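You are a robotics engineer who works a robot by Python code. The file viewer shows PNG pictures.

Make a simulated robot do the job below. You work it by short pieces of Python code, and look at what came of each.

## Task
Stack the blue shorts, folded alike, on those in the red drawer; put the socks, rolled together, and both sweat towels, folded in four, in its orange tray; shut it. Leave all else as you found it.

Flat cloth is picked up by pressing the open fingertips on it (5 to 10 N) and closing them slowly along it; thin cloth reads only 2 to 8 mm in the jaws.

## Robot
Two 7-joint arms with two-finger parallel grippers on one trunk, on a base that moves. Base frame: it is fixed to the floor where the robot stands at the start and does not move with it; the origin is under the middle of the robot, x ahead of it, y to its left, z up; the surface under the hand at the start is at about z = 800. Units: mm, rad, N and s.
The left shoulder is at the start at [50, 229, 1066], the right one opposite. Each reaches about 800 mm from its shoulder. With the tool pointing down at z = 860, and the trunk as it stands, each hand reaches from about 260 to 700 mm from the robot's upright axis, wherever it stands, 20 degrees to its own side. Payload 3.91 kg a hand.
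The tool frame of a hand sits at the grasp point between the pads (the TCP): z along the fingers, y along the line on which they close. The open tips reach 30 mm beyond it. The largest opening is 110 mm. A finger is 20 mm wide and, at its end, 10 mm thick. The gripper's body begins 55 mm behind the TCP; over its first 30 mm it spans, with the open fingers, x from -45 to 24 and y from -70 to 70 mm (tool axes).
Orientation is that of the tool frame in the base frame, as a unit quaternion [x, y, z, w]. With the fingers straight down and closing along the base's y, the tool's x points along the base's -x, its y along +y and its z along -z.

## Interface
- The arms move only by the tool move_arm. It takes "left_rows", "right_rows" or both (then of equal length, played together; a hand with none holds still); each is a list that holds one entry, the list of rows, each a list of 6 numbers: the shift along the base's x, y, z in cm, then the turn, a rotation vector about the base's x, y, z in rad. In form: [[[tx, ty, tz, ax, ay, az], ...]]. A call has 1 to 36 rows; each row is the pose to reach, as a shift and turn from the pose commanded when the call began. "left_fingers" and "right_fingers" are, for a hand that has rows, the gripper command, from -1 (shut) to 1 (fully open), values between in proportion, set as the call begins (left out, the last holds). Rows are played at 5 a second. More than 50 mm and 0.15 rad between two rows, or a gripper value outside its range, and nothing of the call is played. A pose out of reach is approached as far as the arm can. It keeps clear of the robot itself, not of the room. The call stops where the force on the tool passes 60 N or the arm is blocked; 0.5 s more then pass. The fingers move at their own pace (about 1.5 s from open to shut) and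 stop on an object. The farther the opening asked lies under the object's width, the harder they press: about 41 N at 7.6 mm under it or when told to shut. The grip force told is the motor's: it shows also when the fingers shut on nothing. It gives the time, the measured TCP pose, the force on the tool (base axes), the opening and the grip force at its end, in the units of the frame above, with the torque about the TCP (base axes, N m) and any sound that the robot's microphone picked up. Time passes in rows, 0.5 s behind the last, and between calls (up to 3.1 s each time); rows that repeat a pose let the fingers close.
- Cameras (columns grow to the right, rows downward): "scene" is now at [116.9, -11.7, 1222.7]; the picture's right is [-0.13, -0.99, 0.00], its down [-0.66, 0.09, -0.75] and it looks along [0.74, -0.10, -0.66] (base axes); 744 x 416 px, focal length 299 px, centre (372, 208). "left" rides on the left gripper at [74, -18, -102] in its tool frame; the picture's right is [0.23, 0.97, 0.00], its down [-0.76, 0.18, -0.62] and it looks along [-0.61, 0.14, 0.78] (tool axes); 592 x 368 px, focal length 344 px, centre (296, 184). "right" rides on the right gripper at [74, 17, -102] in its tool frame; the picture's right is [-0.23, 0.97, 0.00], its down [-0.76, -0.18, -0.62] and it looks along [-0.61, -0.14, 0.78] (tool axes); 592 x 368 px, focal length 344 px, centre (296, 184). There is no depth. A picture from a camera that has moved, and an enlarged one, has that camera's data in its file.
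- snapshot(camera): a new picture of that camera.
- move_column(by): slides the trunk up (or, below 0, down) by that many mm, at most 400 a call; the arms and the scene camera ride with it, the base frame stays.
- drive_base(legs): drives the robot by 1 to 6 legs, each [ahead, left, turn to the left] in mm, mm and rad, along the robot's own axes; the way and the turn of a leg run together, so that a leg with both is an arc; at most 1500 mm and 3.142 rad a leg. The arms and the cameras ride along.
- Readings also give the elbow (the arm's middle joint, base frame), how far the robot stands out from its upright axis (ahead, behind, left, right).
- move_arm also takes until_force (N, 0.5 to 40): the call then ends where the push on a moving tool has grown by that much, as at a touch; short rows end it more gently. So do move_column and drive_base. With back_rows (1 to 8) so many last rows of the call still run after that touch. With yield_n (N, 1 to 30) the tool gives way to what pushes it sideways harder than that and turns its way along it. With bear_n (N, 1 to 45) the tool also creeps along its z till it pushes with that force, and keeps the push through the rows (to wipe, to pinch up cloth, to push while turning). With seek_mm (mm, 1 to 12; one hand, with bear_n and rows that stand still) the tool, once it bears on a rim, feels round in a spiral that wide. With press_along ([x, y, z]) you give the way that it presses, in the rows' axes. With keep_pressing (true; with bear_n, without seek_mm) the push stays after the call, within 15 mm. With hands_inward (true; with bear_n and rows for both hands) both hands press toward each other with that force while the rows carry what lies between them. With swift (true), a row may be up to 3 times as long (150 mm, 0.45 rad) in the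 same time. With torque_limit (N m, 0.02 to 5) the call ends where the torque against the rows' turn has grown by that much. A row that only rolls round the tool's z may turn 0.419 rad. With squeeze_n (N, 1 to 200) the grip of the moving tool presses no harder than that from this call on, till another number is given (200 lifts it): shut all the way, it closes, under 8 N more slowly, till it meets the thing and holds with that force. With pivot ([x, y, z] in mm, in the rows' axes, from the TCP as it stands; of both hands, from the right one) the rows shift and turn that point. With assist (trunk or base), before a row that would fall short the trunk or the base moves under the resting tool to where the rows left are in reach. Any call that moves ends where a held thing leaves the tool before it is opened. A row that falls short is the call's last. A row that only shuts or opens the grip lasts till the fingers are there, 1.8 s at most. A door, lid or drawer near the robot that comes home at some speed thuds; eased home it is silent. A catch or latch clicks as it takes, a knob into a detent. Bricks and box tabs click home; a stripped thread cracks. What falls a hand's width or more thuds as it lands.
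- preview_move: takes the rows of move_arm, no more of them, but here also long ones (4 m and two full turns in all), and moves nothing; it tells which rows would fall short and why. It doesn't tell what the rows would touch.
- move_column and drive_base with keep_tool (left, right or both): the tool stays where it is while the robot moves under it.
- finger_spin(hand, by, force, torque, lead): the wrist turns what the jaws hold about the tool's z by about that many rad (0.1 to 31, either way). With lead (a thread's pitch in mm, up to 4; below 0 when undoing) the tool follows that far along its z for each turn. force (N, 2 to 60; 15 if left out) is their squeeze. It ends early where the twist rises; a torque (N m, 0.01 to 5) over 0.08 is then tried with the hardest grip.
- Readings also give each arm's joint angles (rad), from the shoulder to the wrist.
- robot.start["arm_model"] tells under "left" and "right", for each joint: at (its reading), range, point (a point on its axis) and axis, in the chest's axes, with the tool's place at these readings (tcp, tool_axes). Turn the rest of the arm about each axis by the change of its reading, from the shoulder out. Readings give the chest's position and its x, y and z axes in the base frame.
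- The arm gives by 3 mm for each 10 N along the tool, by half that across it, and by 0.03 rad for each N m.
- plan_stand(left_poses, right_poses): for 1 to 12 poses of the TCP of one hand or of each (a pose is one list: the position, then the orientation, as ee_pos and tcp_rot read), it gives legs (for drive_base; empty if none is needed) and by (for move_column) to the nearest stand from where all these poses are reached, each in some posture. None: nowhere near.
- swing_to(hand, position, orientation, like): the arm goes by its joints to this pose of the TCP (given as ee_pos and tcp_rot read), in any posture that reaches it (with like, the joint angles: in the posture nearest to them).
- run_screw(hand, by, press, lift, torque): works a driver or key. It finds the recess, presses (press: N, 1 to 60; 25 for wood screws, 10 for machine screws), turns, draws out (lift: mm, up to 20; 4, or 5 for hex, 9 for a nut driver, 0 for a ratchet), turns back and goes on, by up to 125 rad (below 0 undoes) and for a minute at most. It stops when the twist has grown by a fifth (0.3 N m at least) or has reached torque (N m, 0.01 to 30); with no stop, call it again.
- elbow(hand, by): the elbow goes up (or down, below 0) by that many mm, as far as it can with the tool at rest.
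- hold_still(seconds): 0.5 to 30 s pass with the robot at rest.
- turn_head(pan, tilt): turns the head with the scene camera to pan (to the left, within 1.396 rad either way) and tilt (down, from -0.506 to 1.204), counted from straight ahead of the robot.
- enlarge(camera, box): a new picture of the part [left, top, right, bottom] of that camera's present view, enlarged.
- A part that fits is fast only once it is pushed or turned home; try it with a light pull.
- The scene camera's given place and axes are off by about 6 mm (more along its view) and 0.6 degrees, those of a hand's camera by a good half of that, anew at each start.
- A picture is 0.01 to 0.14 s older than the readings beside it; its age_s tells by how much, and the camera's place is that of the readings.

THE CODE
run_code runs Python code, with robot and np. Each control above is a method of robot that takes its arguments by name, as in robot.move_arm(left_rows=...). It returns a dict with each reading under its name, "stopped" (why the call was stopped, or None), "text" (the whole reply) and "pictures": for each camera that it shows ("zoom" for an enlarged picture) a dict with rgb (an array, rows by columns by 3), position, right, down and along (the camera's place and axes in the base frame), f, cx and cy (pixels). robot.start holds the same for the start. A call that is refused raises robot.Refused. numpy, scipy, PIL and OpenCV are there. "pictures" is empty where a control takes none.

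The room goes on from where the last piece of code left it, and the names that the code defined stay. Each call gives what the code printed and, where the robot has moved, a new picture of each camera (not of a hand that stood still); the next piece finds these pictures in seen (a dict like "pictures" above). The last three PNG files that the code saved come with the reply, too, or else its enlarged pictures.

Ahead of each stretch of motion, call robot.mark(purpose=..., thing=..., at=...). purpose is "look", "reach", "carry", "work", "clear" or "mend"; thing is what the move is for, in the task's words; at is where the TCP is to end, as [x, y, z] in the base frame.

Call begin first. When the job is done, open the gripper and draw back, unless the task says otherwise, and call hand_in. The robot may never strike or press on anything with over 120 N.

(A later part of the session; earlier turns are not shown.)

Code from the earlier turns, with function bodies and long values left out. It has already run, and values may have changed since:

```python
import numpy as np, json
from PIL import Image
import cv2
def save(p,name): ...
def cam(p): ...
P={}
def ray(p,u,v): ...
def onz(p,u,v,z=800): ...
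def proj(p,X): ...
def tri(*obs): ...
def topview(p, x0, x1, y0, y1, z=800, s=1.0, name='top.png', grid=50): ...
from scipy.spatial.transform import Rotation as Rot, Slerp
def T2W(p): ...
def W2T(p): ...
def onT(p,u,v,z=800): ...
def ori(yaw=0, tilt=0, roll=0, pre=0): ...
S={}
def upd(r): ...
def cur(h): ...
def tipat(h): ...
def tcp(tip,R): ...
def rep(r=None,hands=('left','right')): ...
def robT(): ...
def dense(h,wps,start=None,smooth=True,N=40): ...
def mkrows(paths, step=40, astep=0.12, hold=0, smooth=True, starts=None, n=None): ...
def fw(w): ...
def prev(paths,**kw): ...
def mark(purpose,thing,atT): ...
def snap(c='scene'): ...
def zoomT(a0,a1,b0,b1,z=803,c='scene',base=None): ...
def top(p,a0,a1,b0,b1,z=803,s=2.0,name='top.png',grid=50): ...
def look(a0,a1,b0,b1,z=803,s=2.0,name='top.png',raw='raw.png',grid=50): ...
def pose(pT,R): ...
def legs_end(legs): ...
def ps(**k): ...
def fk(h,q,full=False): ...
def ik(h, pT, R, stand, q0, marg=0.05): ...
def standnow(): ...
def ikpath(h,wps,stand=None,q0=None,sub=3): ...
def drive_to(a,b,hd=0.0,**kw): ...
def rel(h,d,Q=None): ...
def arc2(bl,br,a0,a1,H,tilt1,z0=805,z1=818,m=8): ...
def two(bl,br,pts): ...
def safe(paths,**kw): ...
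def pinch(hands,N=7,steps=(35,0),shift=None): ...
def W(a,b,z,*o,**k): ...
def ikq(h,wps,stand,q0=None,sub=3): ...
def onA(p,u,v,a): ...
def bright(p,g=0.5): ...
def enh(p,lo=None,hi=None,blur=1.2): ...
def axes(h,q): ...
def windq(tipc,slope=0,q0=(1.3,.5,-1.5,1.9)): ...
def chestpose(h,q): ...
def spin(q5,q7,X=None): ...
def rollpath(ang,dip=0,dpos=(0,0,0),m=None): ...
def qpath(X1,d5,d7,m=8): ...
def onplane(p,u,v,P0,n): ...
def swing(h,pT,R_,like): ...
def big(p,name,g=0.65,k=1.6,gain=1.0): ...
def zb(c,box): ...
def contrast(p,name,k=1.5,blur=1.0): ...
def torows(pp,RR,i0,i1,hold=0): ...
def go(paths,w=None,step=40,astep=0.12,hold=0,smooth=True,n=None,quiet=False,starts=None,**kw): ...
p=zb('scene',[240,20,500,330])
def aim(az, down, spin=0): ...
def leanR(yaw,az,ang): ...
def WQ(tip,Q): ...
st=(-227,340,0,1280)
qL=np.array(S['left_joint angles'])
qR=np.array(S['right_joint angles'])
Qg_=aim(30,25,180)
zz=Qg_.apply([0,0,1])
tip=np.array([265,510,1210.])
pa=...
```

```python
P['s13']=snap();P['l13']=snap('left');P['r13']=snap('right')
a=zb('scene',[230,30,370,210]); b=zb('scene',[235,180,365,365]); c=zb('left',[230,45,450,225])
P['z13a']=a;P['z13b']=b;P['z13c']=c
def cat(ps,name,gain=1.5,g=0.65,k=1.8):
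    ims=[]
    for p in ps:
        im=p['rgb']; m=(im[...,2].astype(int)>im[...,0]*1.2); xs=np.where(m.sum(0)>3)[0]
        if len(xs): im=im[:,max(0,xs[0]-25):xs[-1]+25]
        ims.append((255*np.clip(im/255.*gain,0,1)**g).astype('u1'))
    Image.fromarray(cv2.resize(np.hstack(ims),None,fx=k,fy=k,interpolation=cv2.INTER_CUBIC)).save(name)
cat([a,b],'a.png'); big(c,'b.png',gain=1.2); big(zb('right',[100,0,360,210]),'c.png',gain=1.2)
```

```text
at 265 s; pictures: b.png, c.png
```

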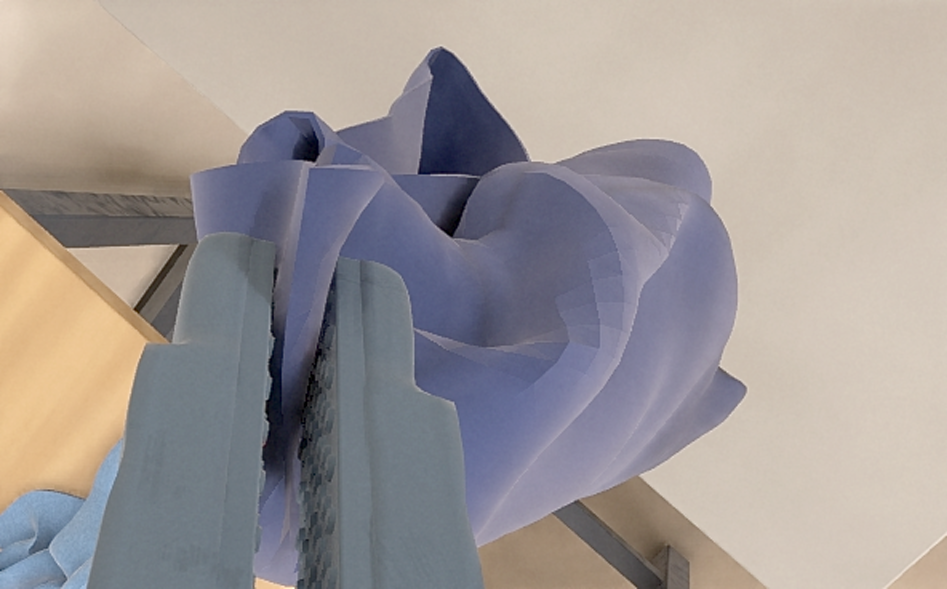

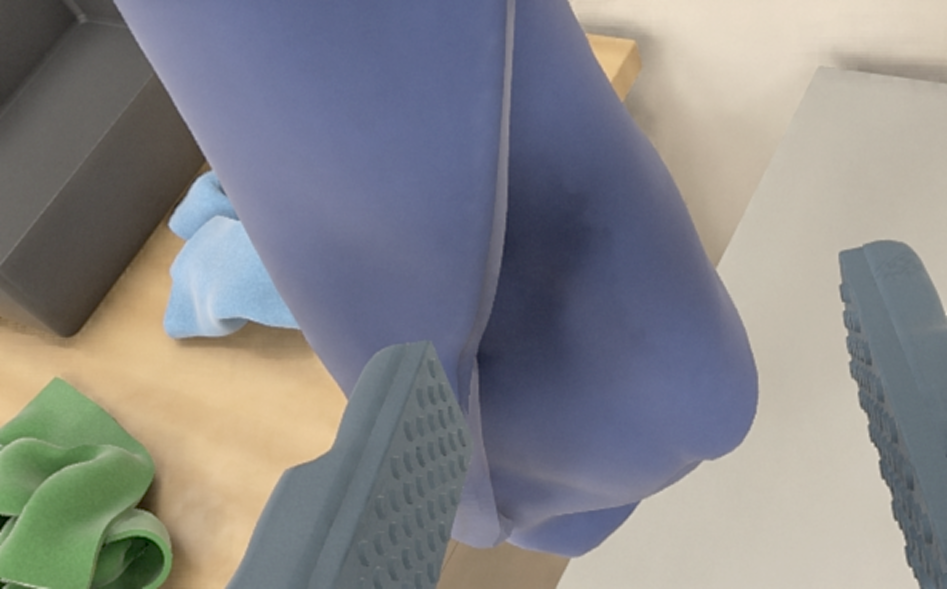

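View /workdir/runs/start0/a.png

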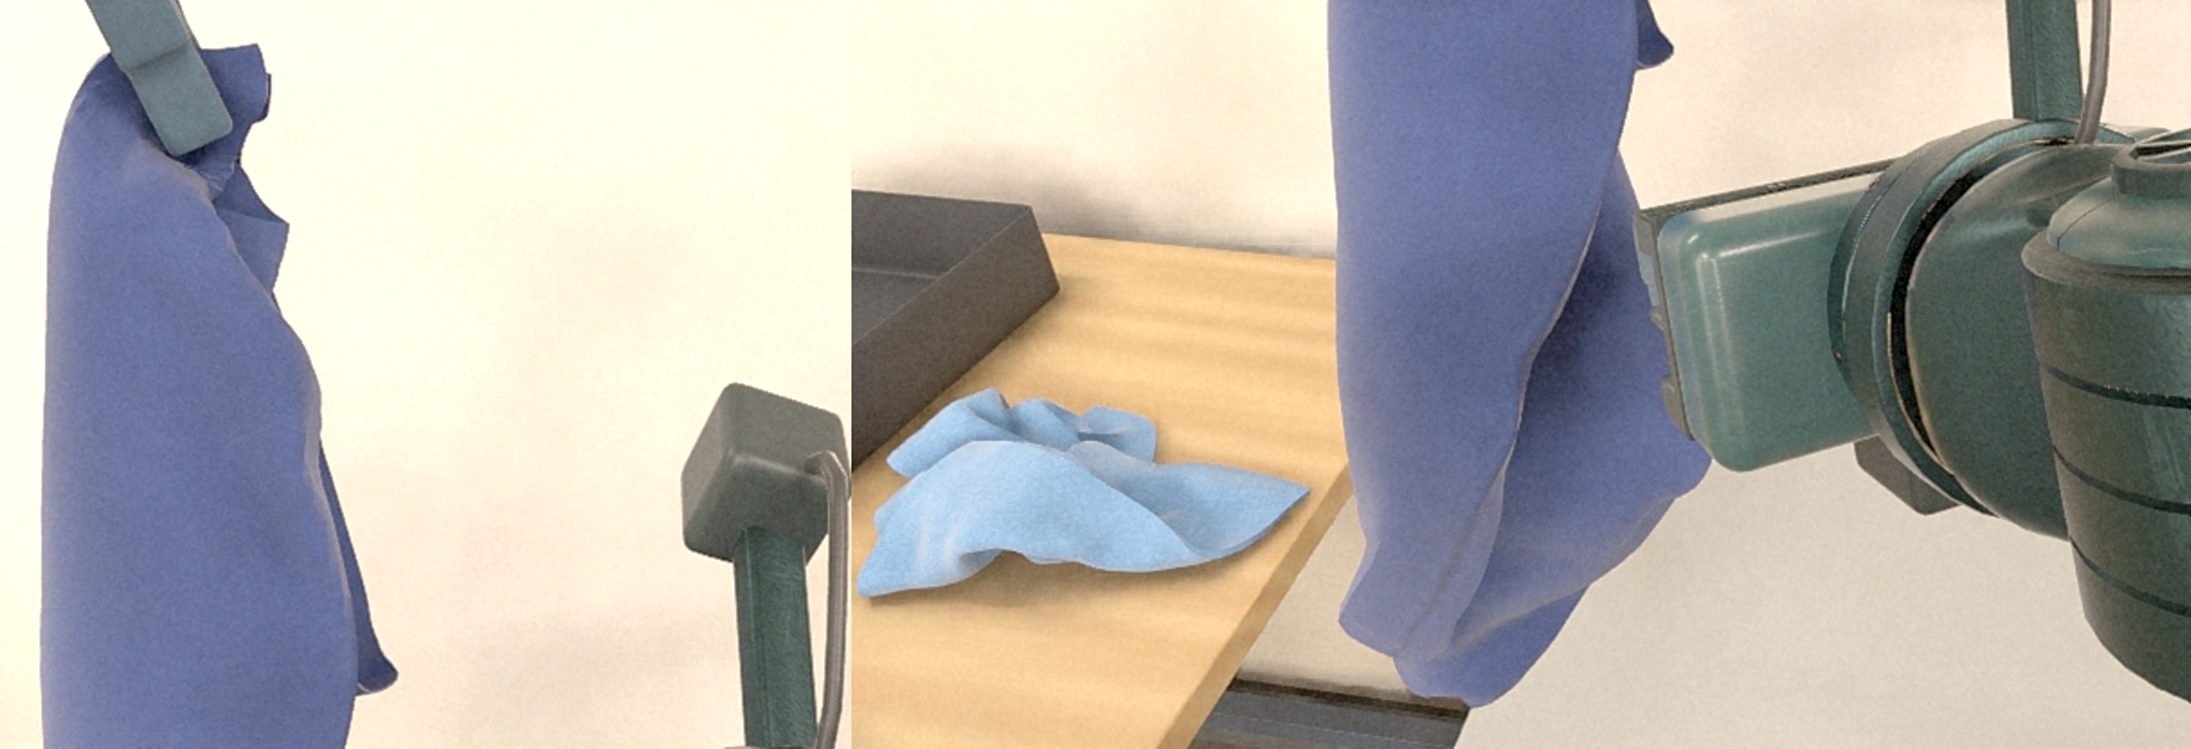

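```python
a=zb('scene',[290,150,370,220]); save(bright(a),'a.png'); P['z13d']=a
c=zb('left',[280,45,379,110]); save(bright(c),'b.png'); P['z13e']=c
X,e=tri((P['s13'],333,188),(P['l13'],317,61)); print(W2T(X),e)
for uv in [(306,92),(344,90),(300,80),(316,70),(421,125),(400,84),(380,130)]: print(uv,[onT(P['l13'],*uv,zz_)[:2] for zz_ in (1100,1200,1300)])
print(W2T(P['l13']['position']))
```

```text
[ 372.57  506.69 1222.77] [array([-4.2,  0.5]), array([ 2.7, -7.5])]
(306, 92) [array([392.07, 561.79]), array([365.64, 548.16]), array([339.21, 534.53])]
(344, 90) [array([351.29, 526.13]), array([333.28, 519.86]), array([315.27, 513.59])]
(300, 80) [array([409.52, 554.65]), array([379.49, 542.49]), array([349.46, 530.34])]
(316, 70) [array([399.65, 530.11]), array([371.66, 523.02]), array([343.66, 515.93])]
(421, 125) [array([242.69, 496.75]), array([247.09, 496.55]), array([251.5 , 496.34])]
(400, 84) [array([298.61, 474.95]), array([291.47, 479.24]), array([284.34, 483.54])]
(380, 130) [array([278.24, 535.28]), array([275.3 , 527.12]), array([272.37, 518.96])]
[ 264.03  495.76 1584.5 ]
at 267 s; pictures: a.png, b.png
```

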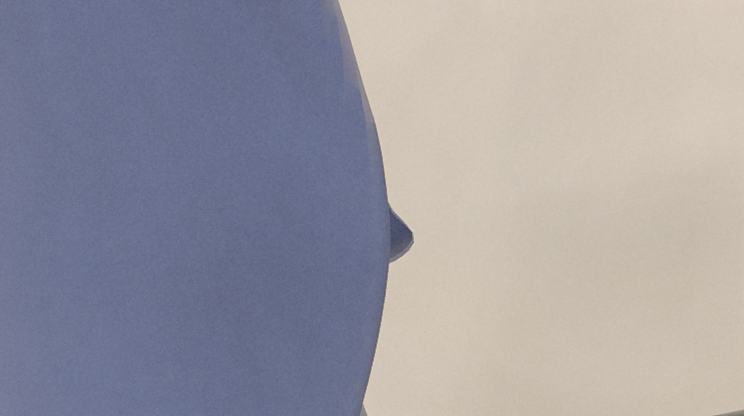

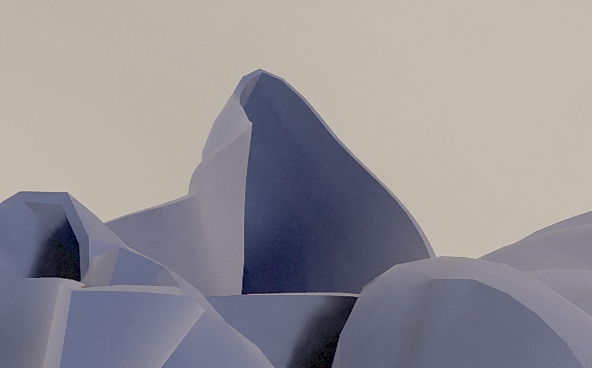

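```python
pa={'left':[WQ([305,535,1440],leanR(57,-35,32)),WQ([315,540,1440],leanR(2,-50,32))]}
mark('mend','blue shorts: turn the free corner to the right hand',pa['left'][-1][0])
r=safe(pa,astep=0.11,hold=3)
upd(robot.hold_still(seconds=1.5))
P['s14']=snap();P['l14']=snap('left');P['r14']=snap('right')
big(zb('scene',[240,30,400,260]),'a.png',gain=1.5,k=2)
```

```text
17 rows: every row is in reach
t 270.7 stopped: None []
  left tcp [ 304.92  552.26 1466.1 ] tip [ 315.16  540.13 1440.65] z [0.34, -0.4, -0.85] y [0.04, 0.91, -0.42] F [ 0.37 -0.34 -1.7 ] w 6.5 g 24.0 q [2.203, 0.611, -1.436, 1.03, 1.984, -1.716, 0.653]
at 273 s; pictures: scene, left, a.png
```

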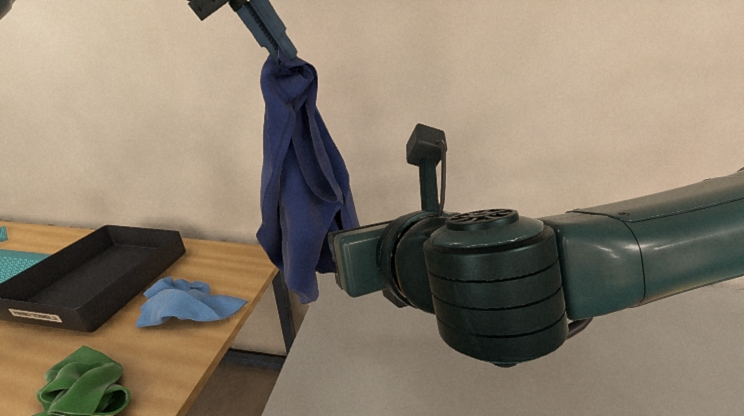

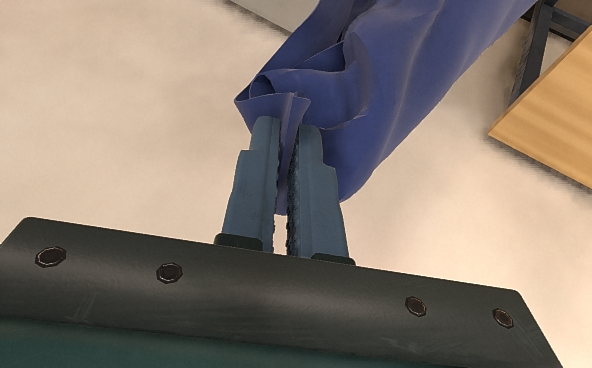

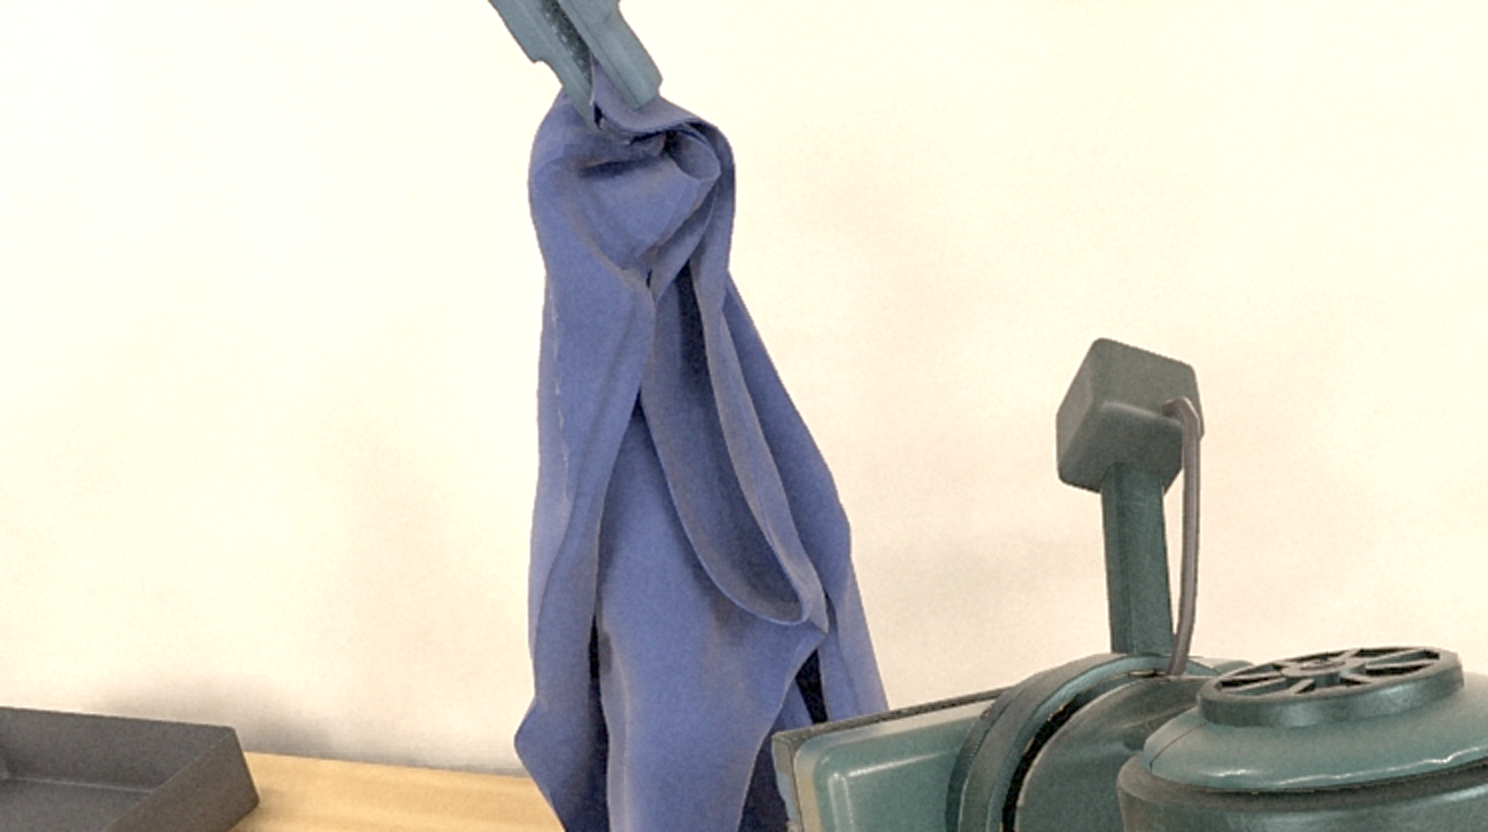

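```python
big(P['r14'],'a.png',gain=1.2,k=2)
P['z14']=zb('scene',[295,160,365,230]); big(P['z14'],'b.png',gain=1.6,k=1.5)
```

```text
at 276 s; pictures: a.png, b.png
```

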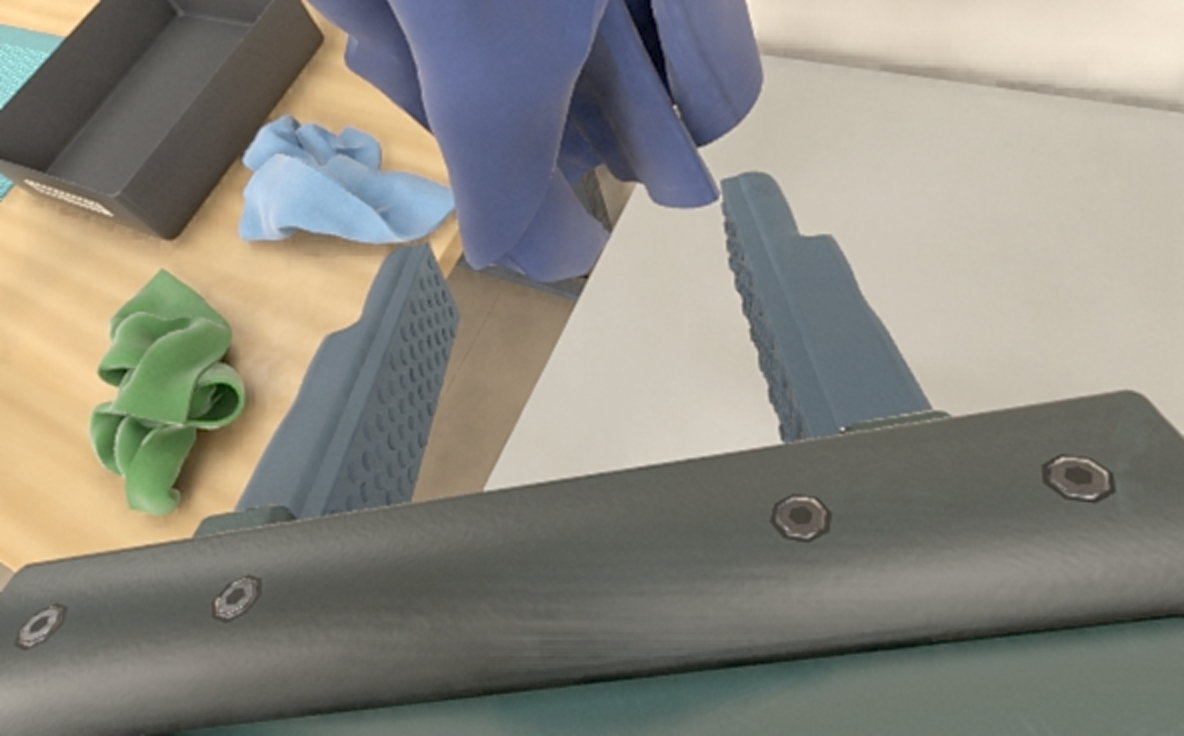

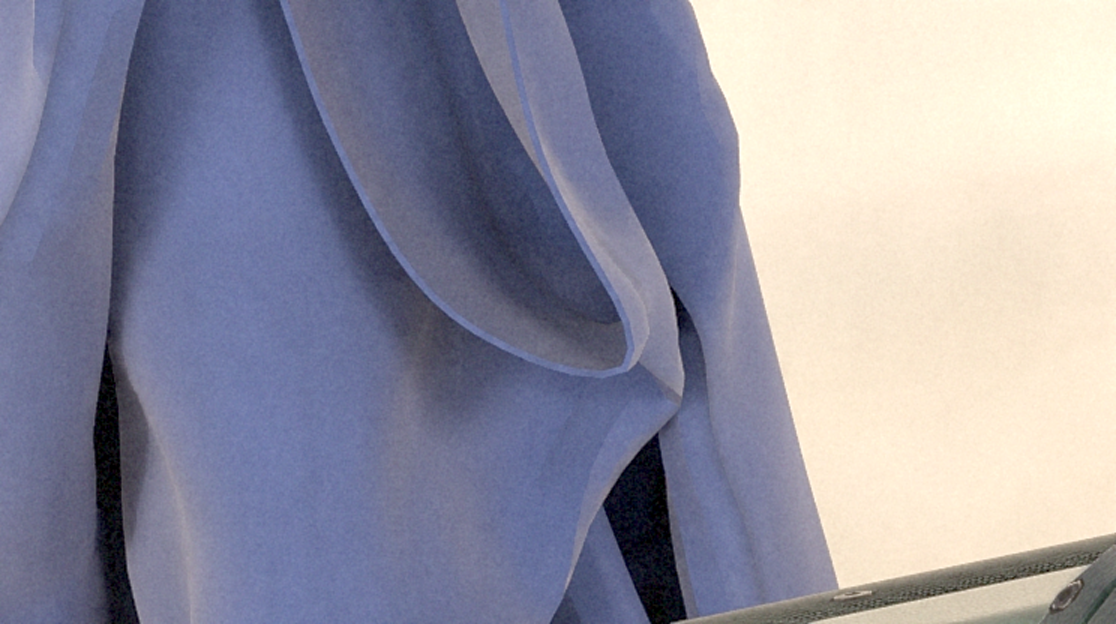

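```python
z14=P['z14']
for zz_ in (1200,1215,1230,1245): print(zz_,onT(z14,625/1.5,370/1.5,zz_))
for n,o in dict(f=[(P['r14'],245,133),(P['s14'],308,303)],g=[(P['r14'],174,30),(P['s14'],257,234)]).items():
    X,e=tri(*o); print(n,W2T(X),e)
```

```text
1200 [ 369.11  490.82 1200.  ]
1215 [ 340.99  482.83 1215.  ]
1230 [ 312.88  474.84 1230.  ]
1245 [ 284.77  466.85 1245.  ]
f [ 259.14  534.65 1070.68] [array([10.5, 14.3]), array([-6.3, -9.1])]
g [ 324.82  638.47 1148.7 ] [array([2.9, 4.8]), array([-1.1, -2.6])]
at 276 s; pictures: none, as the robot has not moved
```

```python
Qg_=aim(18,20,205); zz=Qg_.apply([0,0,1]); est=np.array([298,471,1243.])
pa={'right':[WQ(est-75*zz,Qg_)]}
mark('reach','blue shorts, free waistband corner',est)
r=safe(pa,w={'right':64},step=25,astep=0.13)
P['r15']=snap('right'); P['s15']=snap(); big(P['r15'],'a.png',gain=1.2,k=2)
```

```text
4 rows: every row is in reach
t 277.2 stopped: None []
  right tcp [ 204.99  441.   1279.9 ] tip [ 231.83  449.68 1269.68] z [0.89, 0.29, -0.34] y [0.42, -0.81, 0.4] F [ 0.26  0.25 -0.2 ] w 63.8 g 0.0 q [2.046, 0.101, -1.7, 2.032, -2.412, 1.442, 1.365]
at 277 s; pictures: scene, right, a.png
```

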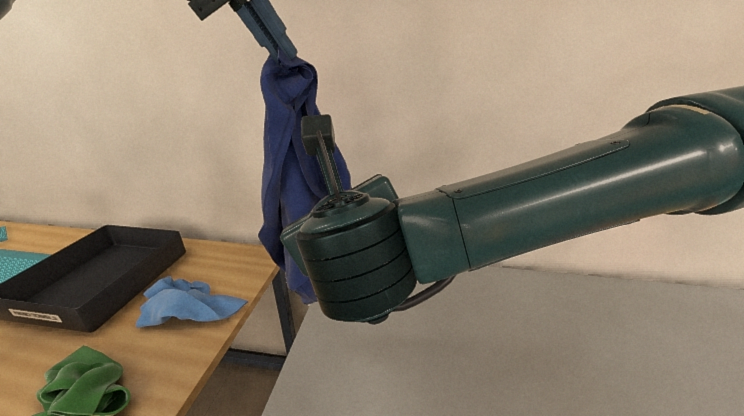

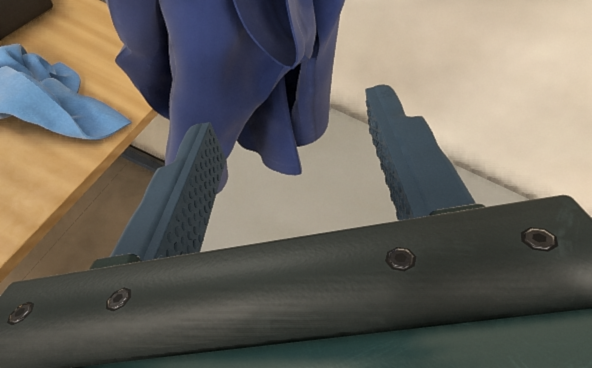

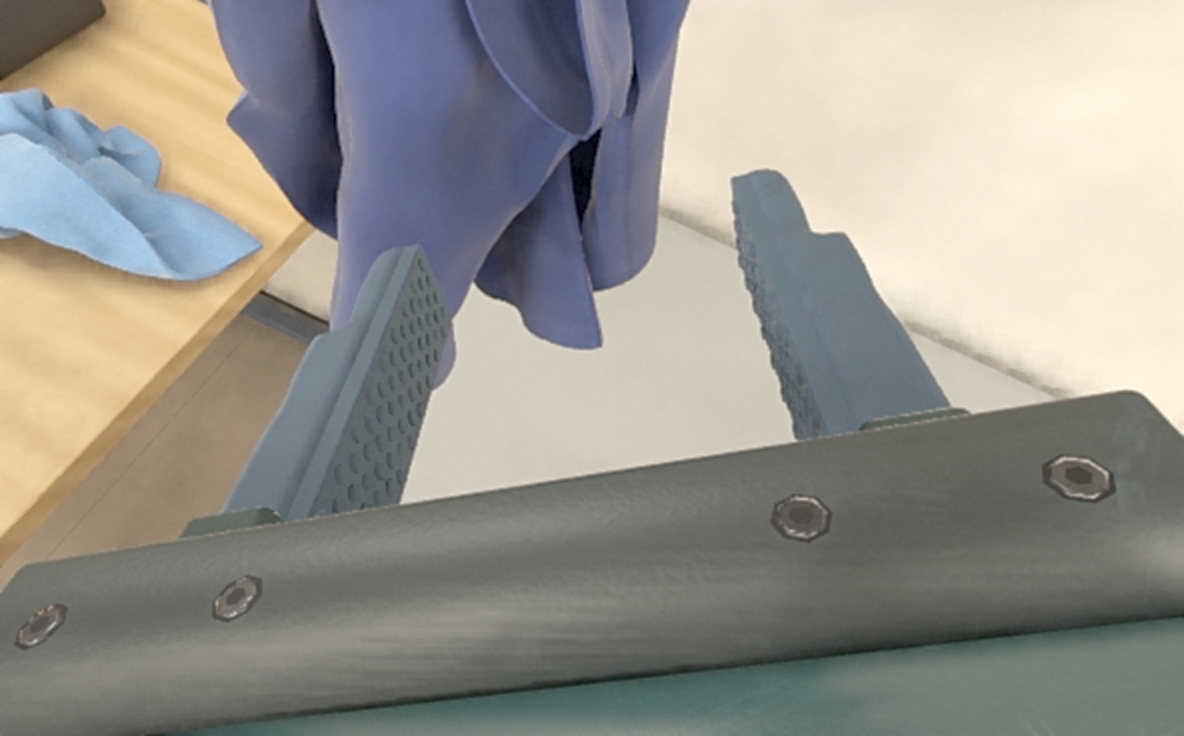

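```python
r15=P['r15']
X,e=tri((r15,293,68),(z14,622/1.5,372/1.5)); C1=W2T(X); print(C1,e)
X,e=tri((r15,313,57),(z14,682/1.5,398/1.5)); print('seam point',W2T(X),e)
# band edges: best match along the edge curves
def match(p1,uv1,p2,poly):
    best=None
    for (u0,v0),(u1,v1) in zip(poly[:-1],poly[1:]):
        for s in np.linspace(0,1,21):
            X,e=tri((p1,*uv1),(p2,u0+(u1-u0)*s,v0+(v1-v0)*s)); er=np.linalg.norm(e[0])
            if best is None or er<best[0]: best=(er,W2T(X))
    return best
Ledge=[(x/1.5,y/1.5) for x,y in[(283,0),(325,120),(375,225),(440,305),(520,355),(590,375)]]
Redge=[(x/1.5,y/1.5) for x,y in[(505,0),(520,90),(545,170),(590,260),(625,320),(630,360)]]
for uv in[(265,48),(242,20)]: print('L',match(r15,uv,z14,Ledge))
for uv in[(297,45),(290,5)]: print('R',match(r15,uv,z14,Redge))
c,Q=cur('right'); print('corner in tool frame',Q.inv().apply(C1-c))
```

```text
[ 322.52  478.15 1224.4 ] [array([-0.1, -0. ]), array([ 0.1, -0.1])]
seam point [ 393.97  482.31 1182.61] [array([-3.6,  0.5]), array([ 9.1, -4.3])]
L (np.float64(0.1), array([ 328.75,  502.66, 1225.1 ]))
L (np.float64(0.0), array([ 317.22,  516.41, 1247.04]))
R (np.float64(0.0), array([ 343.53,  484.19, 1227.09]))
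R (np.float64(0.0), array([ 357.24,  499.09, 1244.5 ]))
corner in tool frame [ -9.55  -3.62 134.79]
at 277 s; pictures: none, as the robot has not moved
```

```python
Qg_=aim(42,12,212); zz=Qg_.apply([0,0,1]); xx=Qg_.apply([1,0,0])
pa={'right':[WQ(C1+8*xx-30*zz,Qg_)]}
mark('reach','blue shorts, free waistband corner',C1)
r=safe(pa,step=22,astep=0.13)
P['r16']=snap('right'); P['s16']=snap(); big(P['r16'],'a.png',gain=1.2,k=2)
big(zb('scene',[280,140,404,250]),'b.png',gain=1.6,k=1.5)
```

```text
4 rows: every row is in reach
t 279.2 stopped: None []
  right tcp [ 275.96  442.45 1242.9 ] tip [ 297.75  462.1  1236.65] z [0.73, 0.66, -0.21] y [0.65, -0.56, 0.52] F [-0.17  0.37 -0.3 ] w 63.8 g 0.0 q [1.623, 0.37, -1.606, 1.93, -2.845, 0.834, 0.866]
at 280 s; pictures: scene, right, a.png, b.png
```

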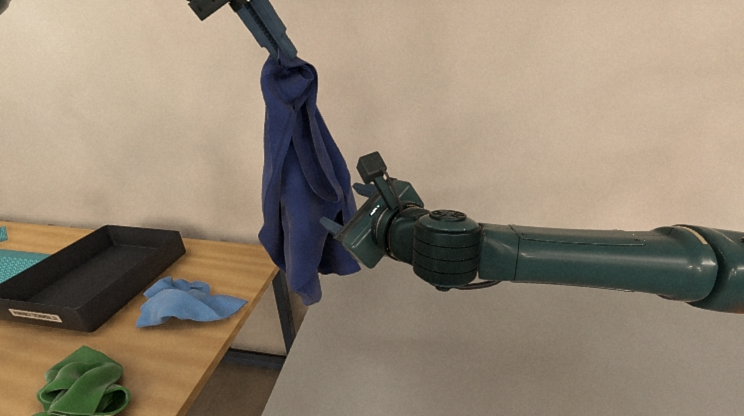

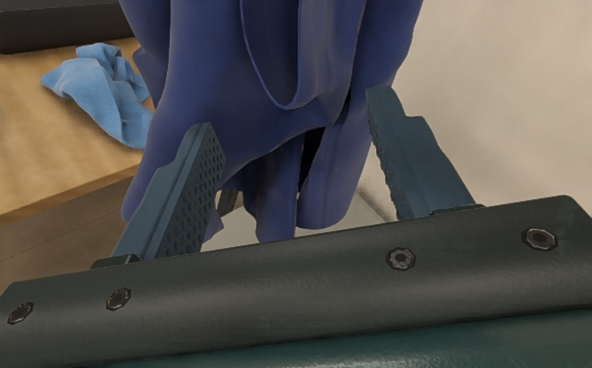

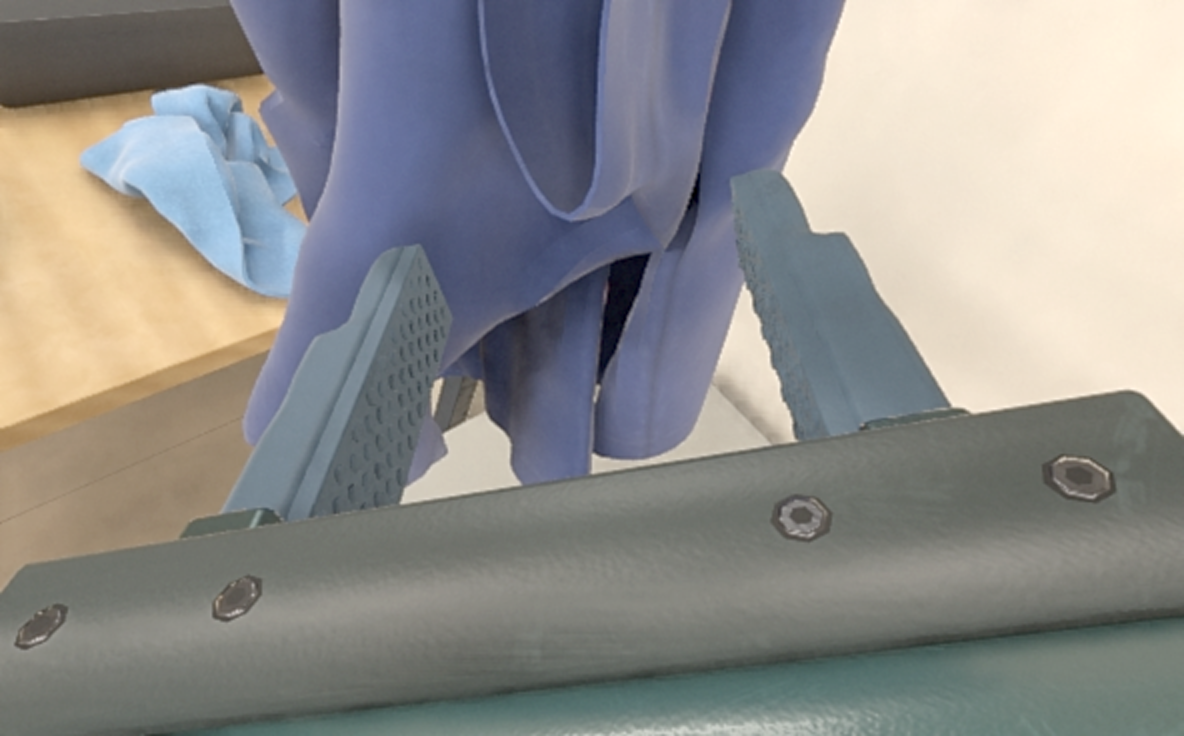

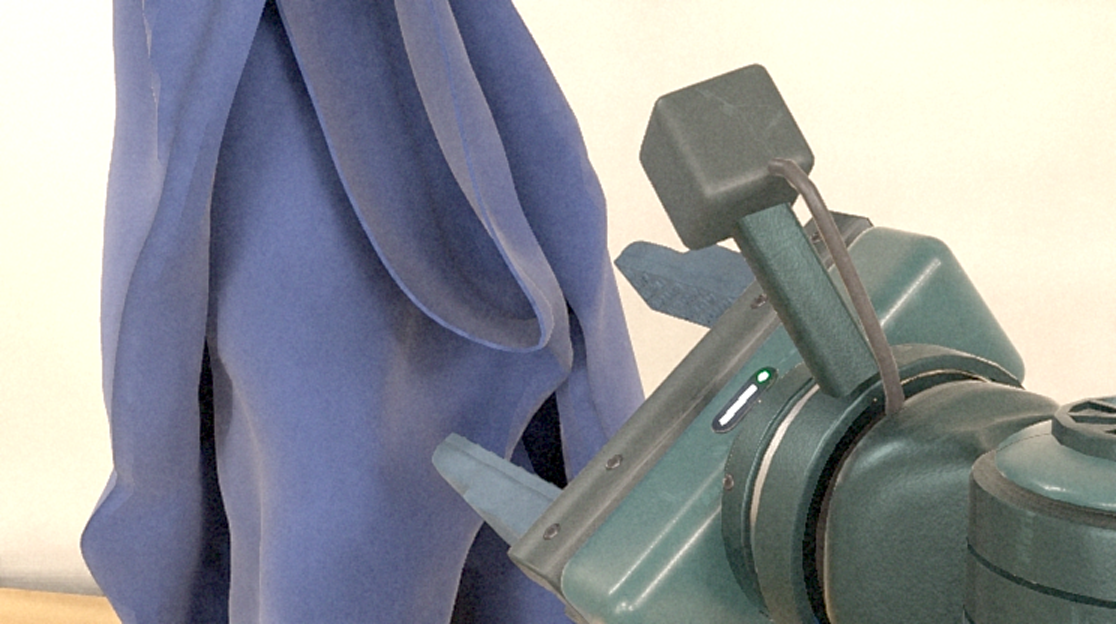

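```python
r16=P['r16']; c,Q=cur('right')
X,e=tri((r15,291,68),(r16,287,110),(z14,612/1.5,375/1.5)); C1=W2T(X); print(C1,e,Q.inv().apply(C1-c))
X,e=tri((r15,291,68),(r16,287,110)); print(W2T(X),e,Q.inv().apply(W2T(X)-c))
X,e=tri((r16,331,126),(z14,682/1.5,398/1.5)); print('seam',W2T(X),e,Q.inv().apply(W2T(X)-c))
X,e=tri((r16,316,97),(z14,640/1.5,362/1.5)); print('seam0',W2T(X),e,Q.inv().apply(W2T(X)-c))
for uv in[(262,85),(245,40)]: m_=match(r16,uv,z14,Ledge); print('L',m_,Q.inv().apply(m_[1]-c))
for uv in[(298,85),(300,40)]: m_=match(r16,uv,z14,Redge); print('R',m_,Q.inv().apply(m_[1]-c))
```

```text
[ 311.04  477.28 1231.08] [array([-1.4,  2.5]), array([2.4, 0.3]), array([-2. , -4.5])] [ 0.17 -2.7  50.75]
[ 307.39  475.89 1235.01] [array([-0.5,  1.8]), array([ 1.5, -2. ])] [ 3.54 -2.26 46.38]
seam [ 367.86  478.87 1195.19] [array([0.1, 0.4]), array([-0.7, -0.6])] [-41.45  14.86 100.55]
seam0 [ 342.8   482.55 1219.62] [array([0.1, 7.5]), array([ -8.5, -11.6])] [-13.71   9.12  79.66]
L (np.float64(0.0), array([ 304.04,  492.27, 1236.73])) [ 14.08 -12.68  54.31]
L (np.float64(0.1), array([ 302.91,  508.33, 1250.23])) [ 33.73 -15.39  61.2 ]
R (np.float64(0.1), array([ 307.07,  475.45, 1248.83])) [14.87  4.91 42.98]
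R (np.float64(0.5099019513592785), array([ 308.13,  483.25, 1265.2 ])) [32.21  9.7  45.44]
at 280 s; pictures: none, as the robot has not moved
```

```python
pg=c+Q.apply([9,0,50])
mark('reach','blue shorts, free waistband corner',pg)
r=safe({'right':[(pg,Q)]},step=14)
big(snap('right'),'a.png',gain=1.2,k=1.5)
mark('work','blue shorts: grip the waistband corner',pg)
r=go({'right':[cur('right')]},w={'right':0},n=1,hold=1)
big(zb('right',[170,20,420,200]),'b.png',gain=1.2)
```

```text
4 rows: every row is in reach
t 281.4 stopped: None []
  right tcp [ 310.8  480.4 1240. ] tip [ 332.59  500.05 1233.75] z [0.73, 0.66, -0.21] y [0.65, -0.56, 0.52] F [ 0.18  0.14 -0.3 ] w 63.8 g 0.0 q [1.607, 0.234, -1.6, 1.712, -2.827, 0.757, 0.827]
t 286.8 stopped: None []
  right tcp [ 310.7   479.87 1239.6 ] tip [ 332.47  499.54 1233.32] z [0.73, 0.66, -0.21] y [0.65, -0.56, 0.51] F [0.04 0.31 0.3 ] w 4.0 g 6.4 q [1.606, 0.236, -1.599, 1.714, -2.829, 0.757, 0.827]
at 287 s; pictures: scene, right, a.png, b.png
```

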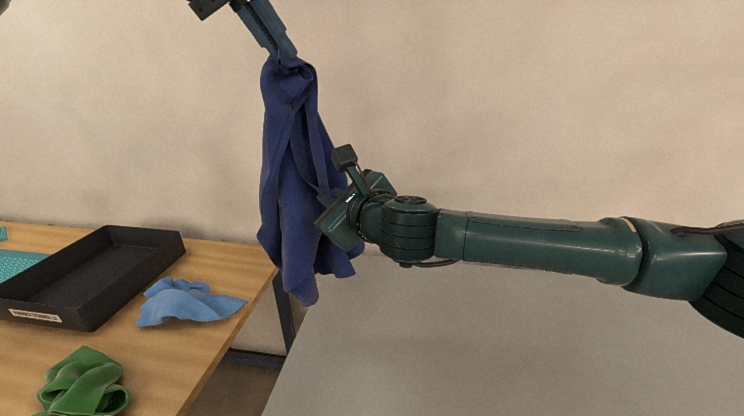

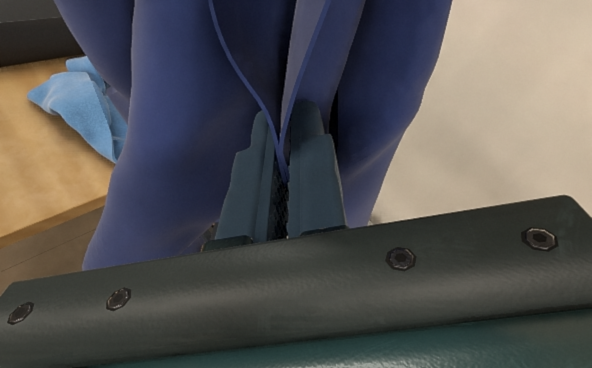

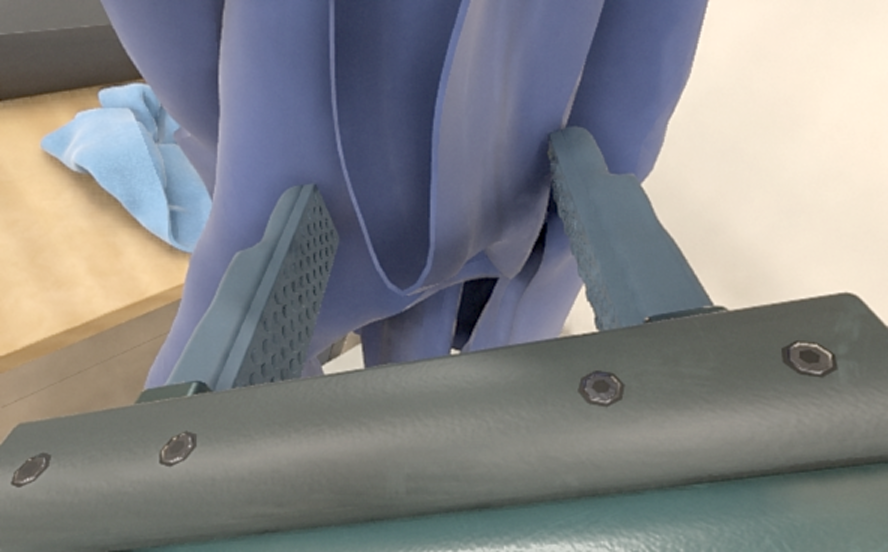

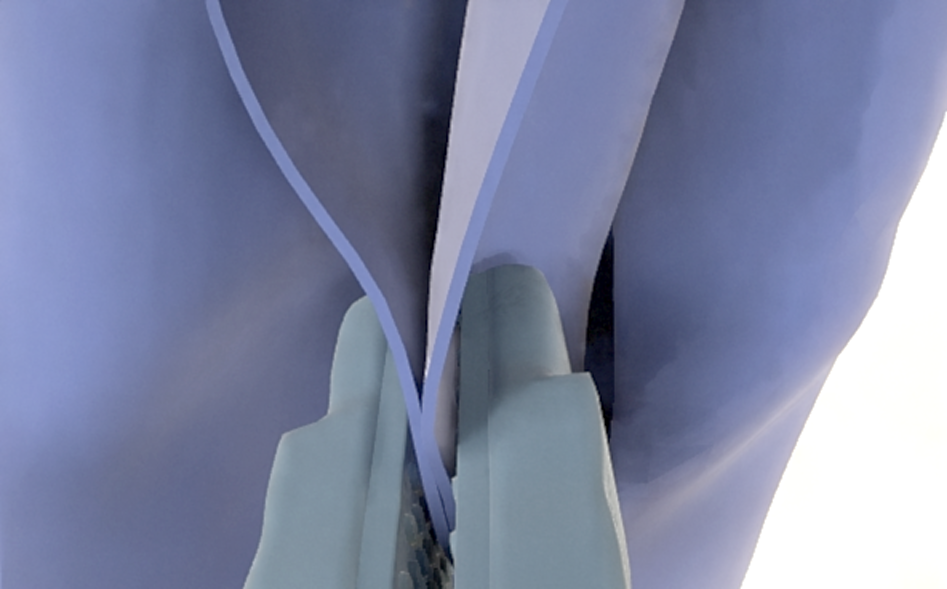

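```python
QR1=leanR(-60,55,38)
pr_=[cur('right'),WQ([325,430,1330],Slerp([0,1],Rot.concatenate([cur('right')[1],QR1]))(0.45)),WQ([300,330,1440],Slerp([0,1],Rot.concatenate([cur('right')[1],QR1]))(0.85)),WQ([290,290,1490],QR1)]
ikpath('right',pr_)
pl_=[cur('left'),WQ([315,560,1420],leanR(2,-50,35)),WQ([305,500,1360],leanR(0,-55,40)),WQ([295,430,1330],leanR(0,-60,45))]
ikpath('left',pl_)
print([round(np.linalg.norm((a_[0]+a_[1].apply([0,0,30]))-(b_[0]+b_[1].apply([0,0,30])))) for a_,b_ in zip(pl_,pr_)])
prev({'left':pl_[1:],'right':pr_[1:]},step=28)
```

```text
right [ 311.  480. 1240.] err 0.0 0.001 [1.44, 0.22, -1.42, 1.72, -2.81, 0.82, 0.61] elbow [ 126.   61. 1239.]
right [ 308.  410. 1345.] err 0.0 0.000 [1.81, 0.39, -1.36, 1.63, -1.79, 0.89, -0.29] elbow [ 106.   11. 1350.]
right [ 288.  313. 1461.] err 0.0 0.000 [2.03, 0.4, -1.18, 1.28, -1.33, 1.44, -0.95] elbow [  80.    6. 1414.]
right [ 279.  275. 1514.] err 0.0 0.000 [2.17, 0.33, -1.17, 1.0, -1.27, 1.68, -1.18] elbow [  65.   27. 1450.]
left [ 305.  552. 1466.] err 0.0 0.000 [2.21, 0.63, -1.46, 1.05, 2.0, -1.71, 0.66] elbow [  33.  734. 1436.]
left [ 304.  573. 1445.] err 0.0 0.000 [2.17, 0.74, -1.44, 1.17, 2.0, -1.63, 0.65] elbow [  23.  763. 1415.]
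left [ 294.  516. 1383.] err 0.0 0.000 [2.04, 0.83, -1.44, 1.49, 2.01, -1.38, 0.79] elbow [  23.  784. 1381.]
left [ 284.  448. 1351.] err 0.0 0.000 [1.97, 0.79, -1.44, 1.64, 1.99, -1.17, 0.93] elbow [  37.  775. 1368.]
[211, 158, 188, 213]
13 rows: every row is in reach
at 287 s; pictures: scene
```

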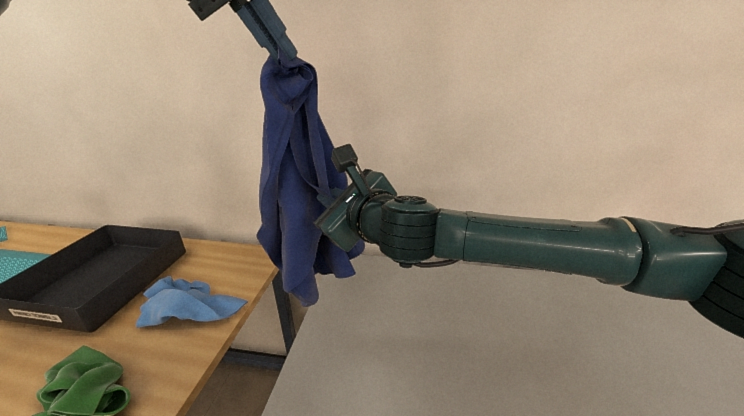

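```python
mark('work','blue shorts: hang them from the side corner',pr_[-1][0])
r=go({'left':pl_[1:],'right':pr_[1:]},w={'right':0},step=28)
assert S['right_gripper_width']>1.5
big(snap(),'a.png',gain=1.3,k=1.6)
Ql=cur('left')[1]
pa={'left':[WQ([293,432,1332],Ql),WQ([250,500,1330],leanR(0,-55,50)),WQ([215,520,1230],aim(-45,20,0))]}
mark('clear','blue shorts',pa['left'][-1][0])
r=safe(pa,w={'left':64},step=[2,35,35],astep=0.14)
upd(robot.hold_still(seconds=1.5))
```

```text
t 289.9 stopped: None []
  left tcp [ 282.87  446.3  1352.8 ] tip [ 293.64  427.82 1331.76] z [0.36, -0.62, -0.7] y [0.14, 0.78, -0.61] F [-0.77 -2.89  3.2 ] w 6.5 g 24.1 q [1.951, 0.782, -1.419, 1.63, 1.97, -1.173, 0.929]
  right tcp [ 280.33  275.03 1512.7 ] tip [ 290.88  290.17 1489.05] z [0.35, 0.5, -0.79] y [0.76, 0.34, 0.56] F [ 0.81  2.7  -4.8 ] w 4.0 g 6.8 q [2.328, 0.358, -1.532, 0.981, -0.976, 1.538, -1.269]
12 rows: every row is in reach
t 293.9 stopped: None []
  left tcp [ 196.67  541.82 1238.4 ] tip [ 216.69  522.   1228.07] z [0.67, -0.66, -0.34] y [0.7, 0.71, -0.01] F [ 0.07 -0.9   1.6 ] w 64.0 g 0.0 q [1.552, 1.517, -1.438, 2.36, 1.499, -0.436, 0.166]
at 296 s; pictures: scene, right, left, a.png
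```

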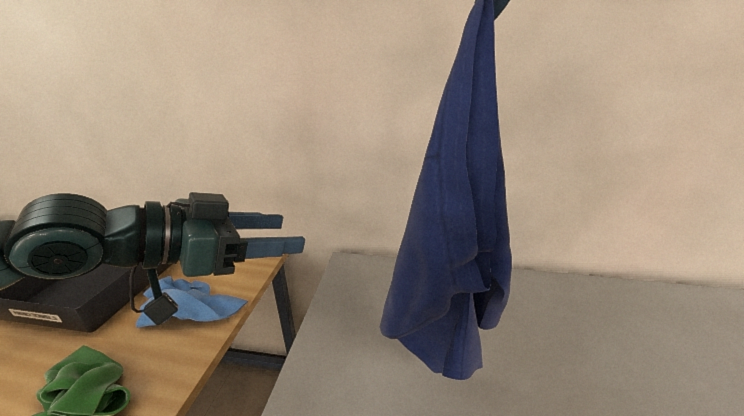

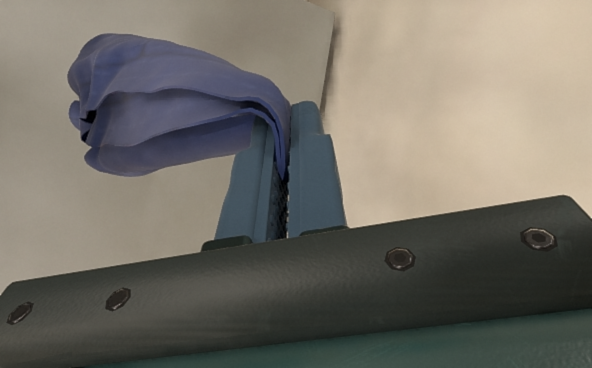

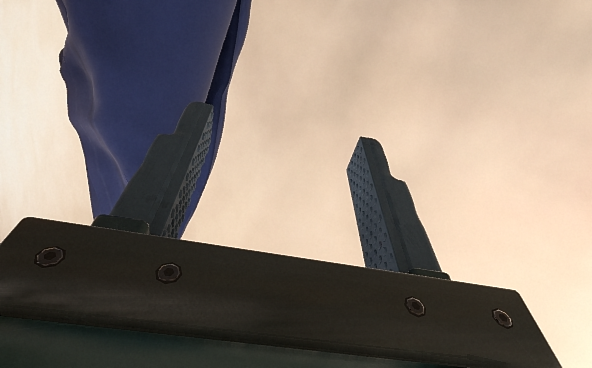

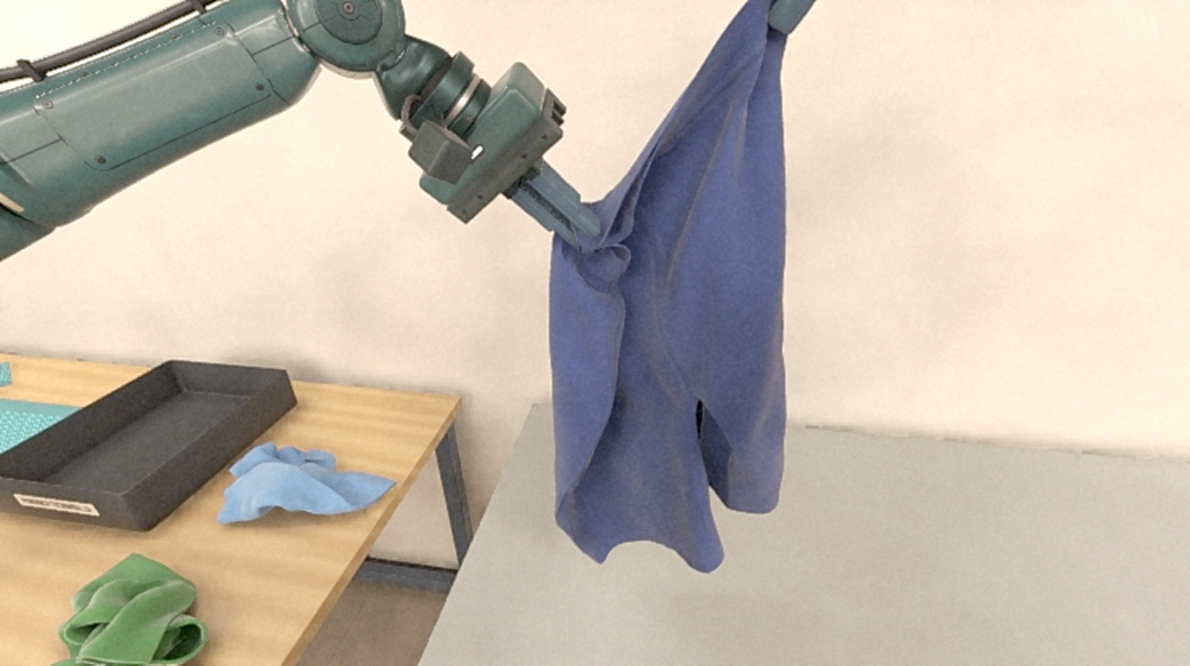

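```python
P['s17']=snap();P['l17']=snap('left');P['r17']=snap('right')
a=zb('scene',[400,0,530,200]); b=zb('scene',[375,190,530,385]); P['z17b']=b
def cat(ps,name,gain=1.5,g=0.65,k=1.8):
    ims=[]
    for p in ps:
        im=p['rgb']; m=(im[...,2].astype(int)>im[...,0]*1.5)&(im[...,2]>40); xs=np.where(m.sum(0)>40)[0]
        x0=max(0,xs[0]-25); im=im[:,x0:xs[-1]+25]; print('x0',x0,'w',im.shape[1])
        ims.append((255*np.clip(im/255.*gain,0,1)**g).astype('u1'))
    Image.fromarray(cv2.resize(np.hstack(ims),None,fx=k,fy=k,interpolation=cv2.INTER_CUBIC)).save(name)
c=zb('right',[55,25,305,185]); P['z17c']=c
d=zb('scene',[440,225,520,305]); P['z17d']=d
cat([a,b],'a.png',k=2,gain=1.8); big(c,'b.png',gain=1.2); big(d,'c.png',gain=1.9,k=1.5)
```

```text
x0 259 w 209
x0 206 w 300
at 299 s; pictures: a.png, b.png, c.png
```

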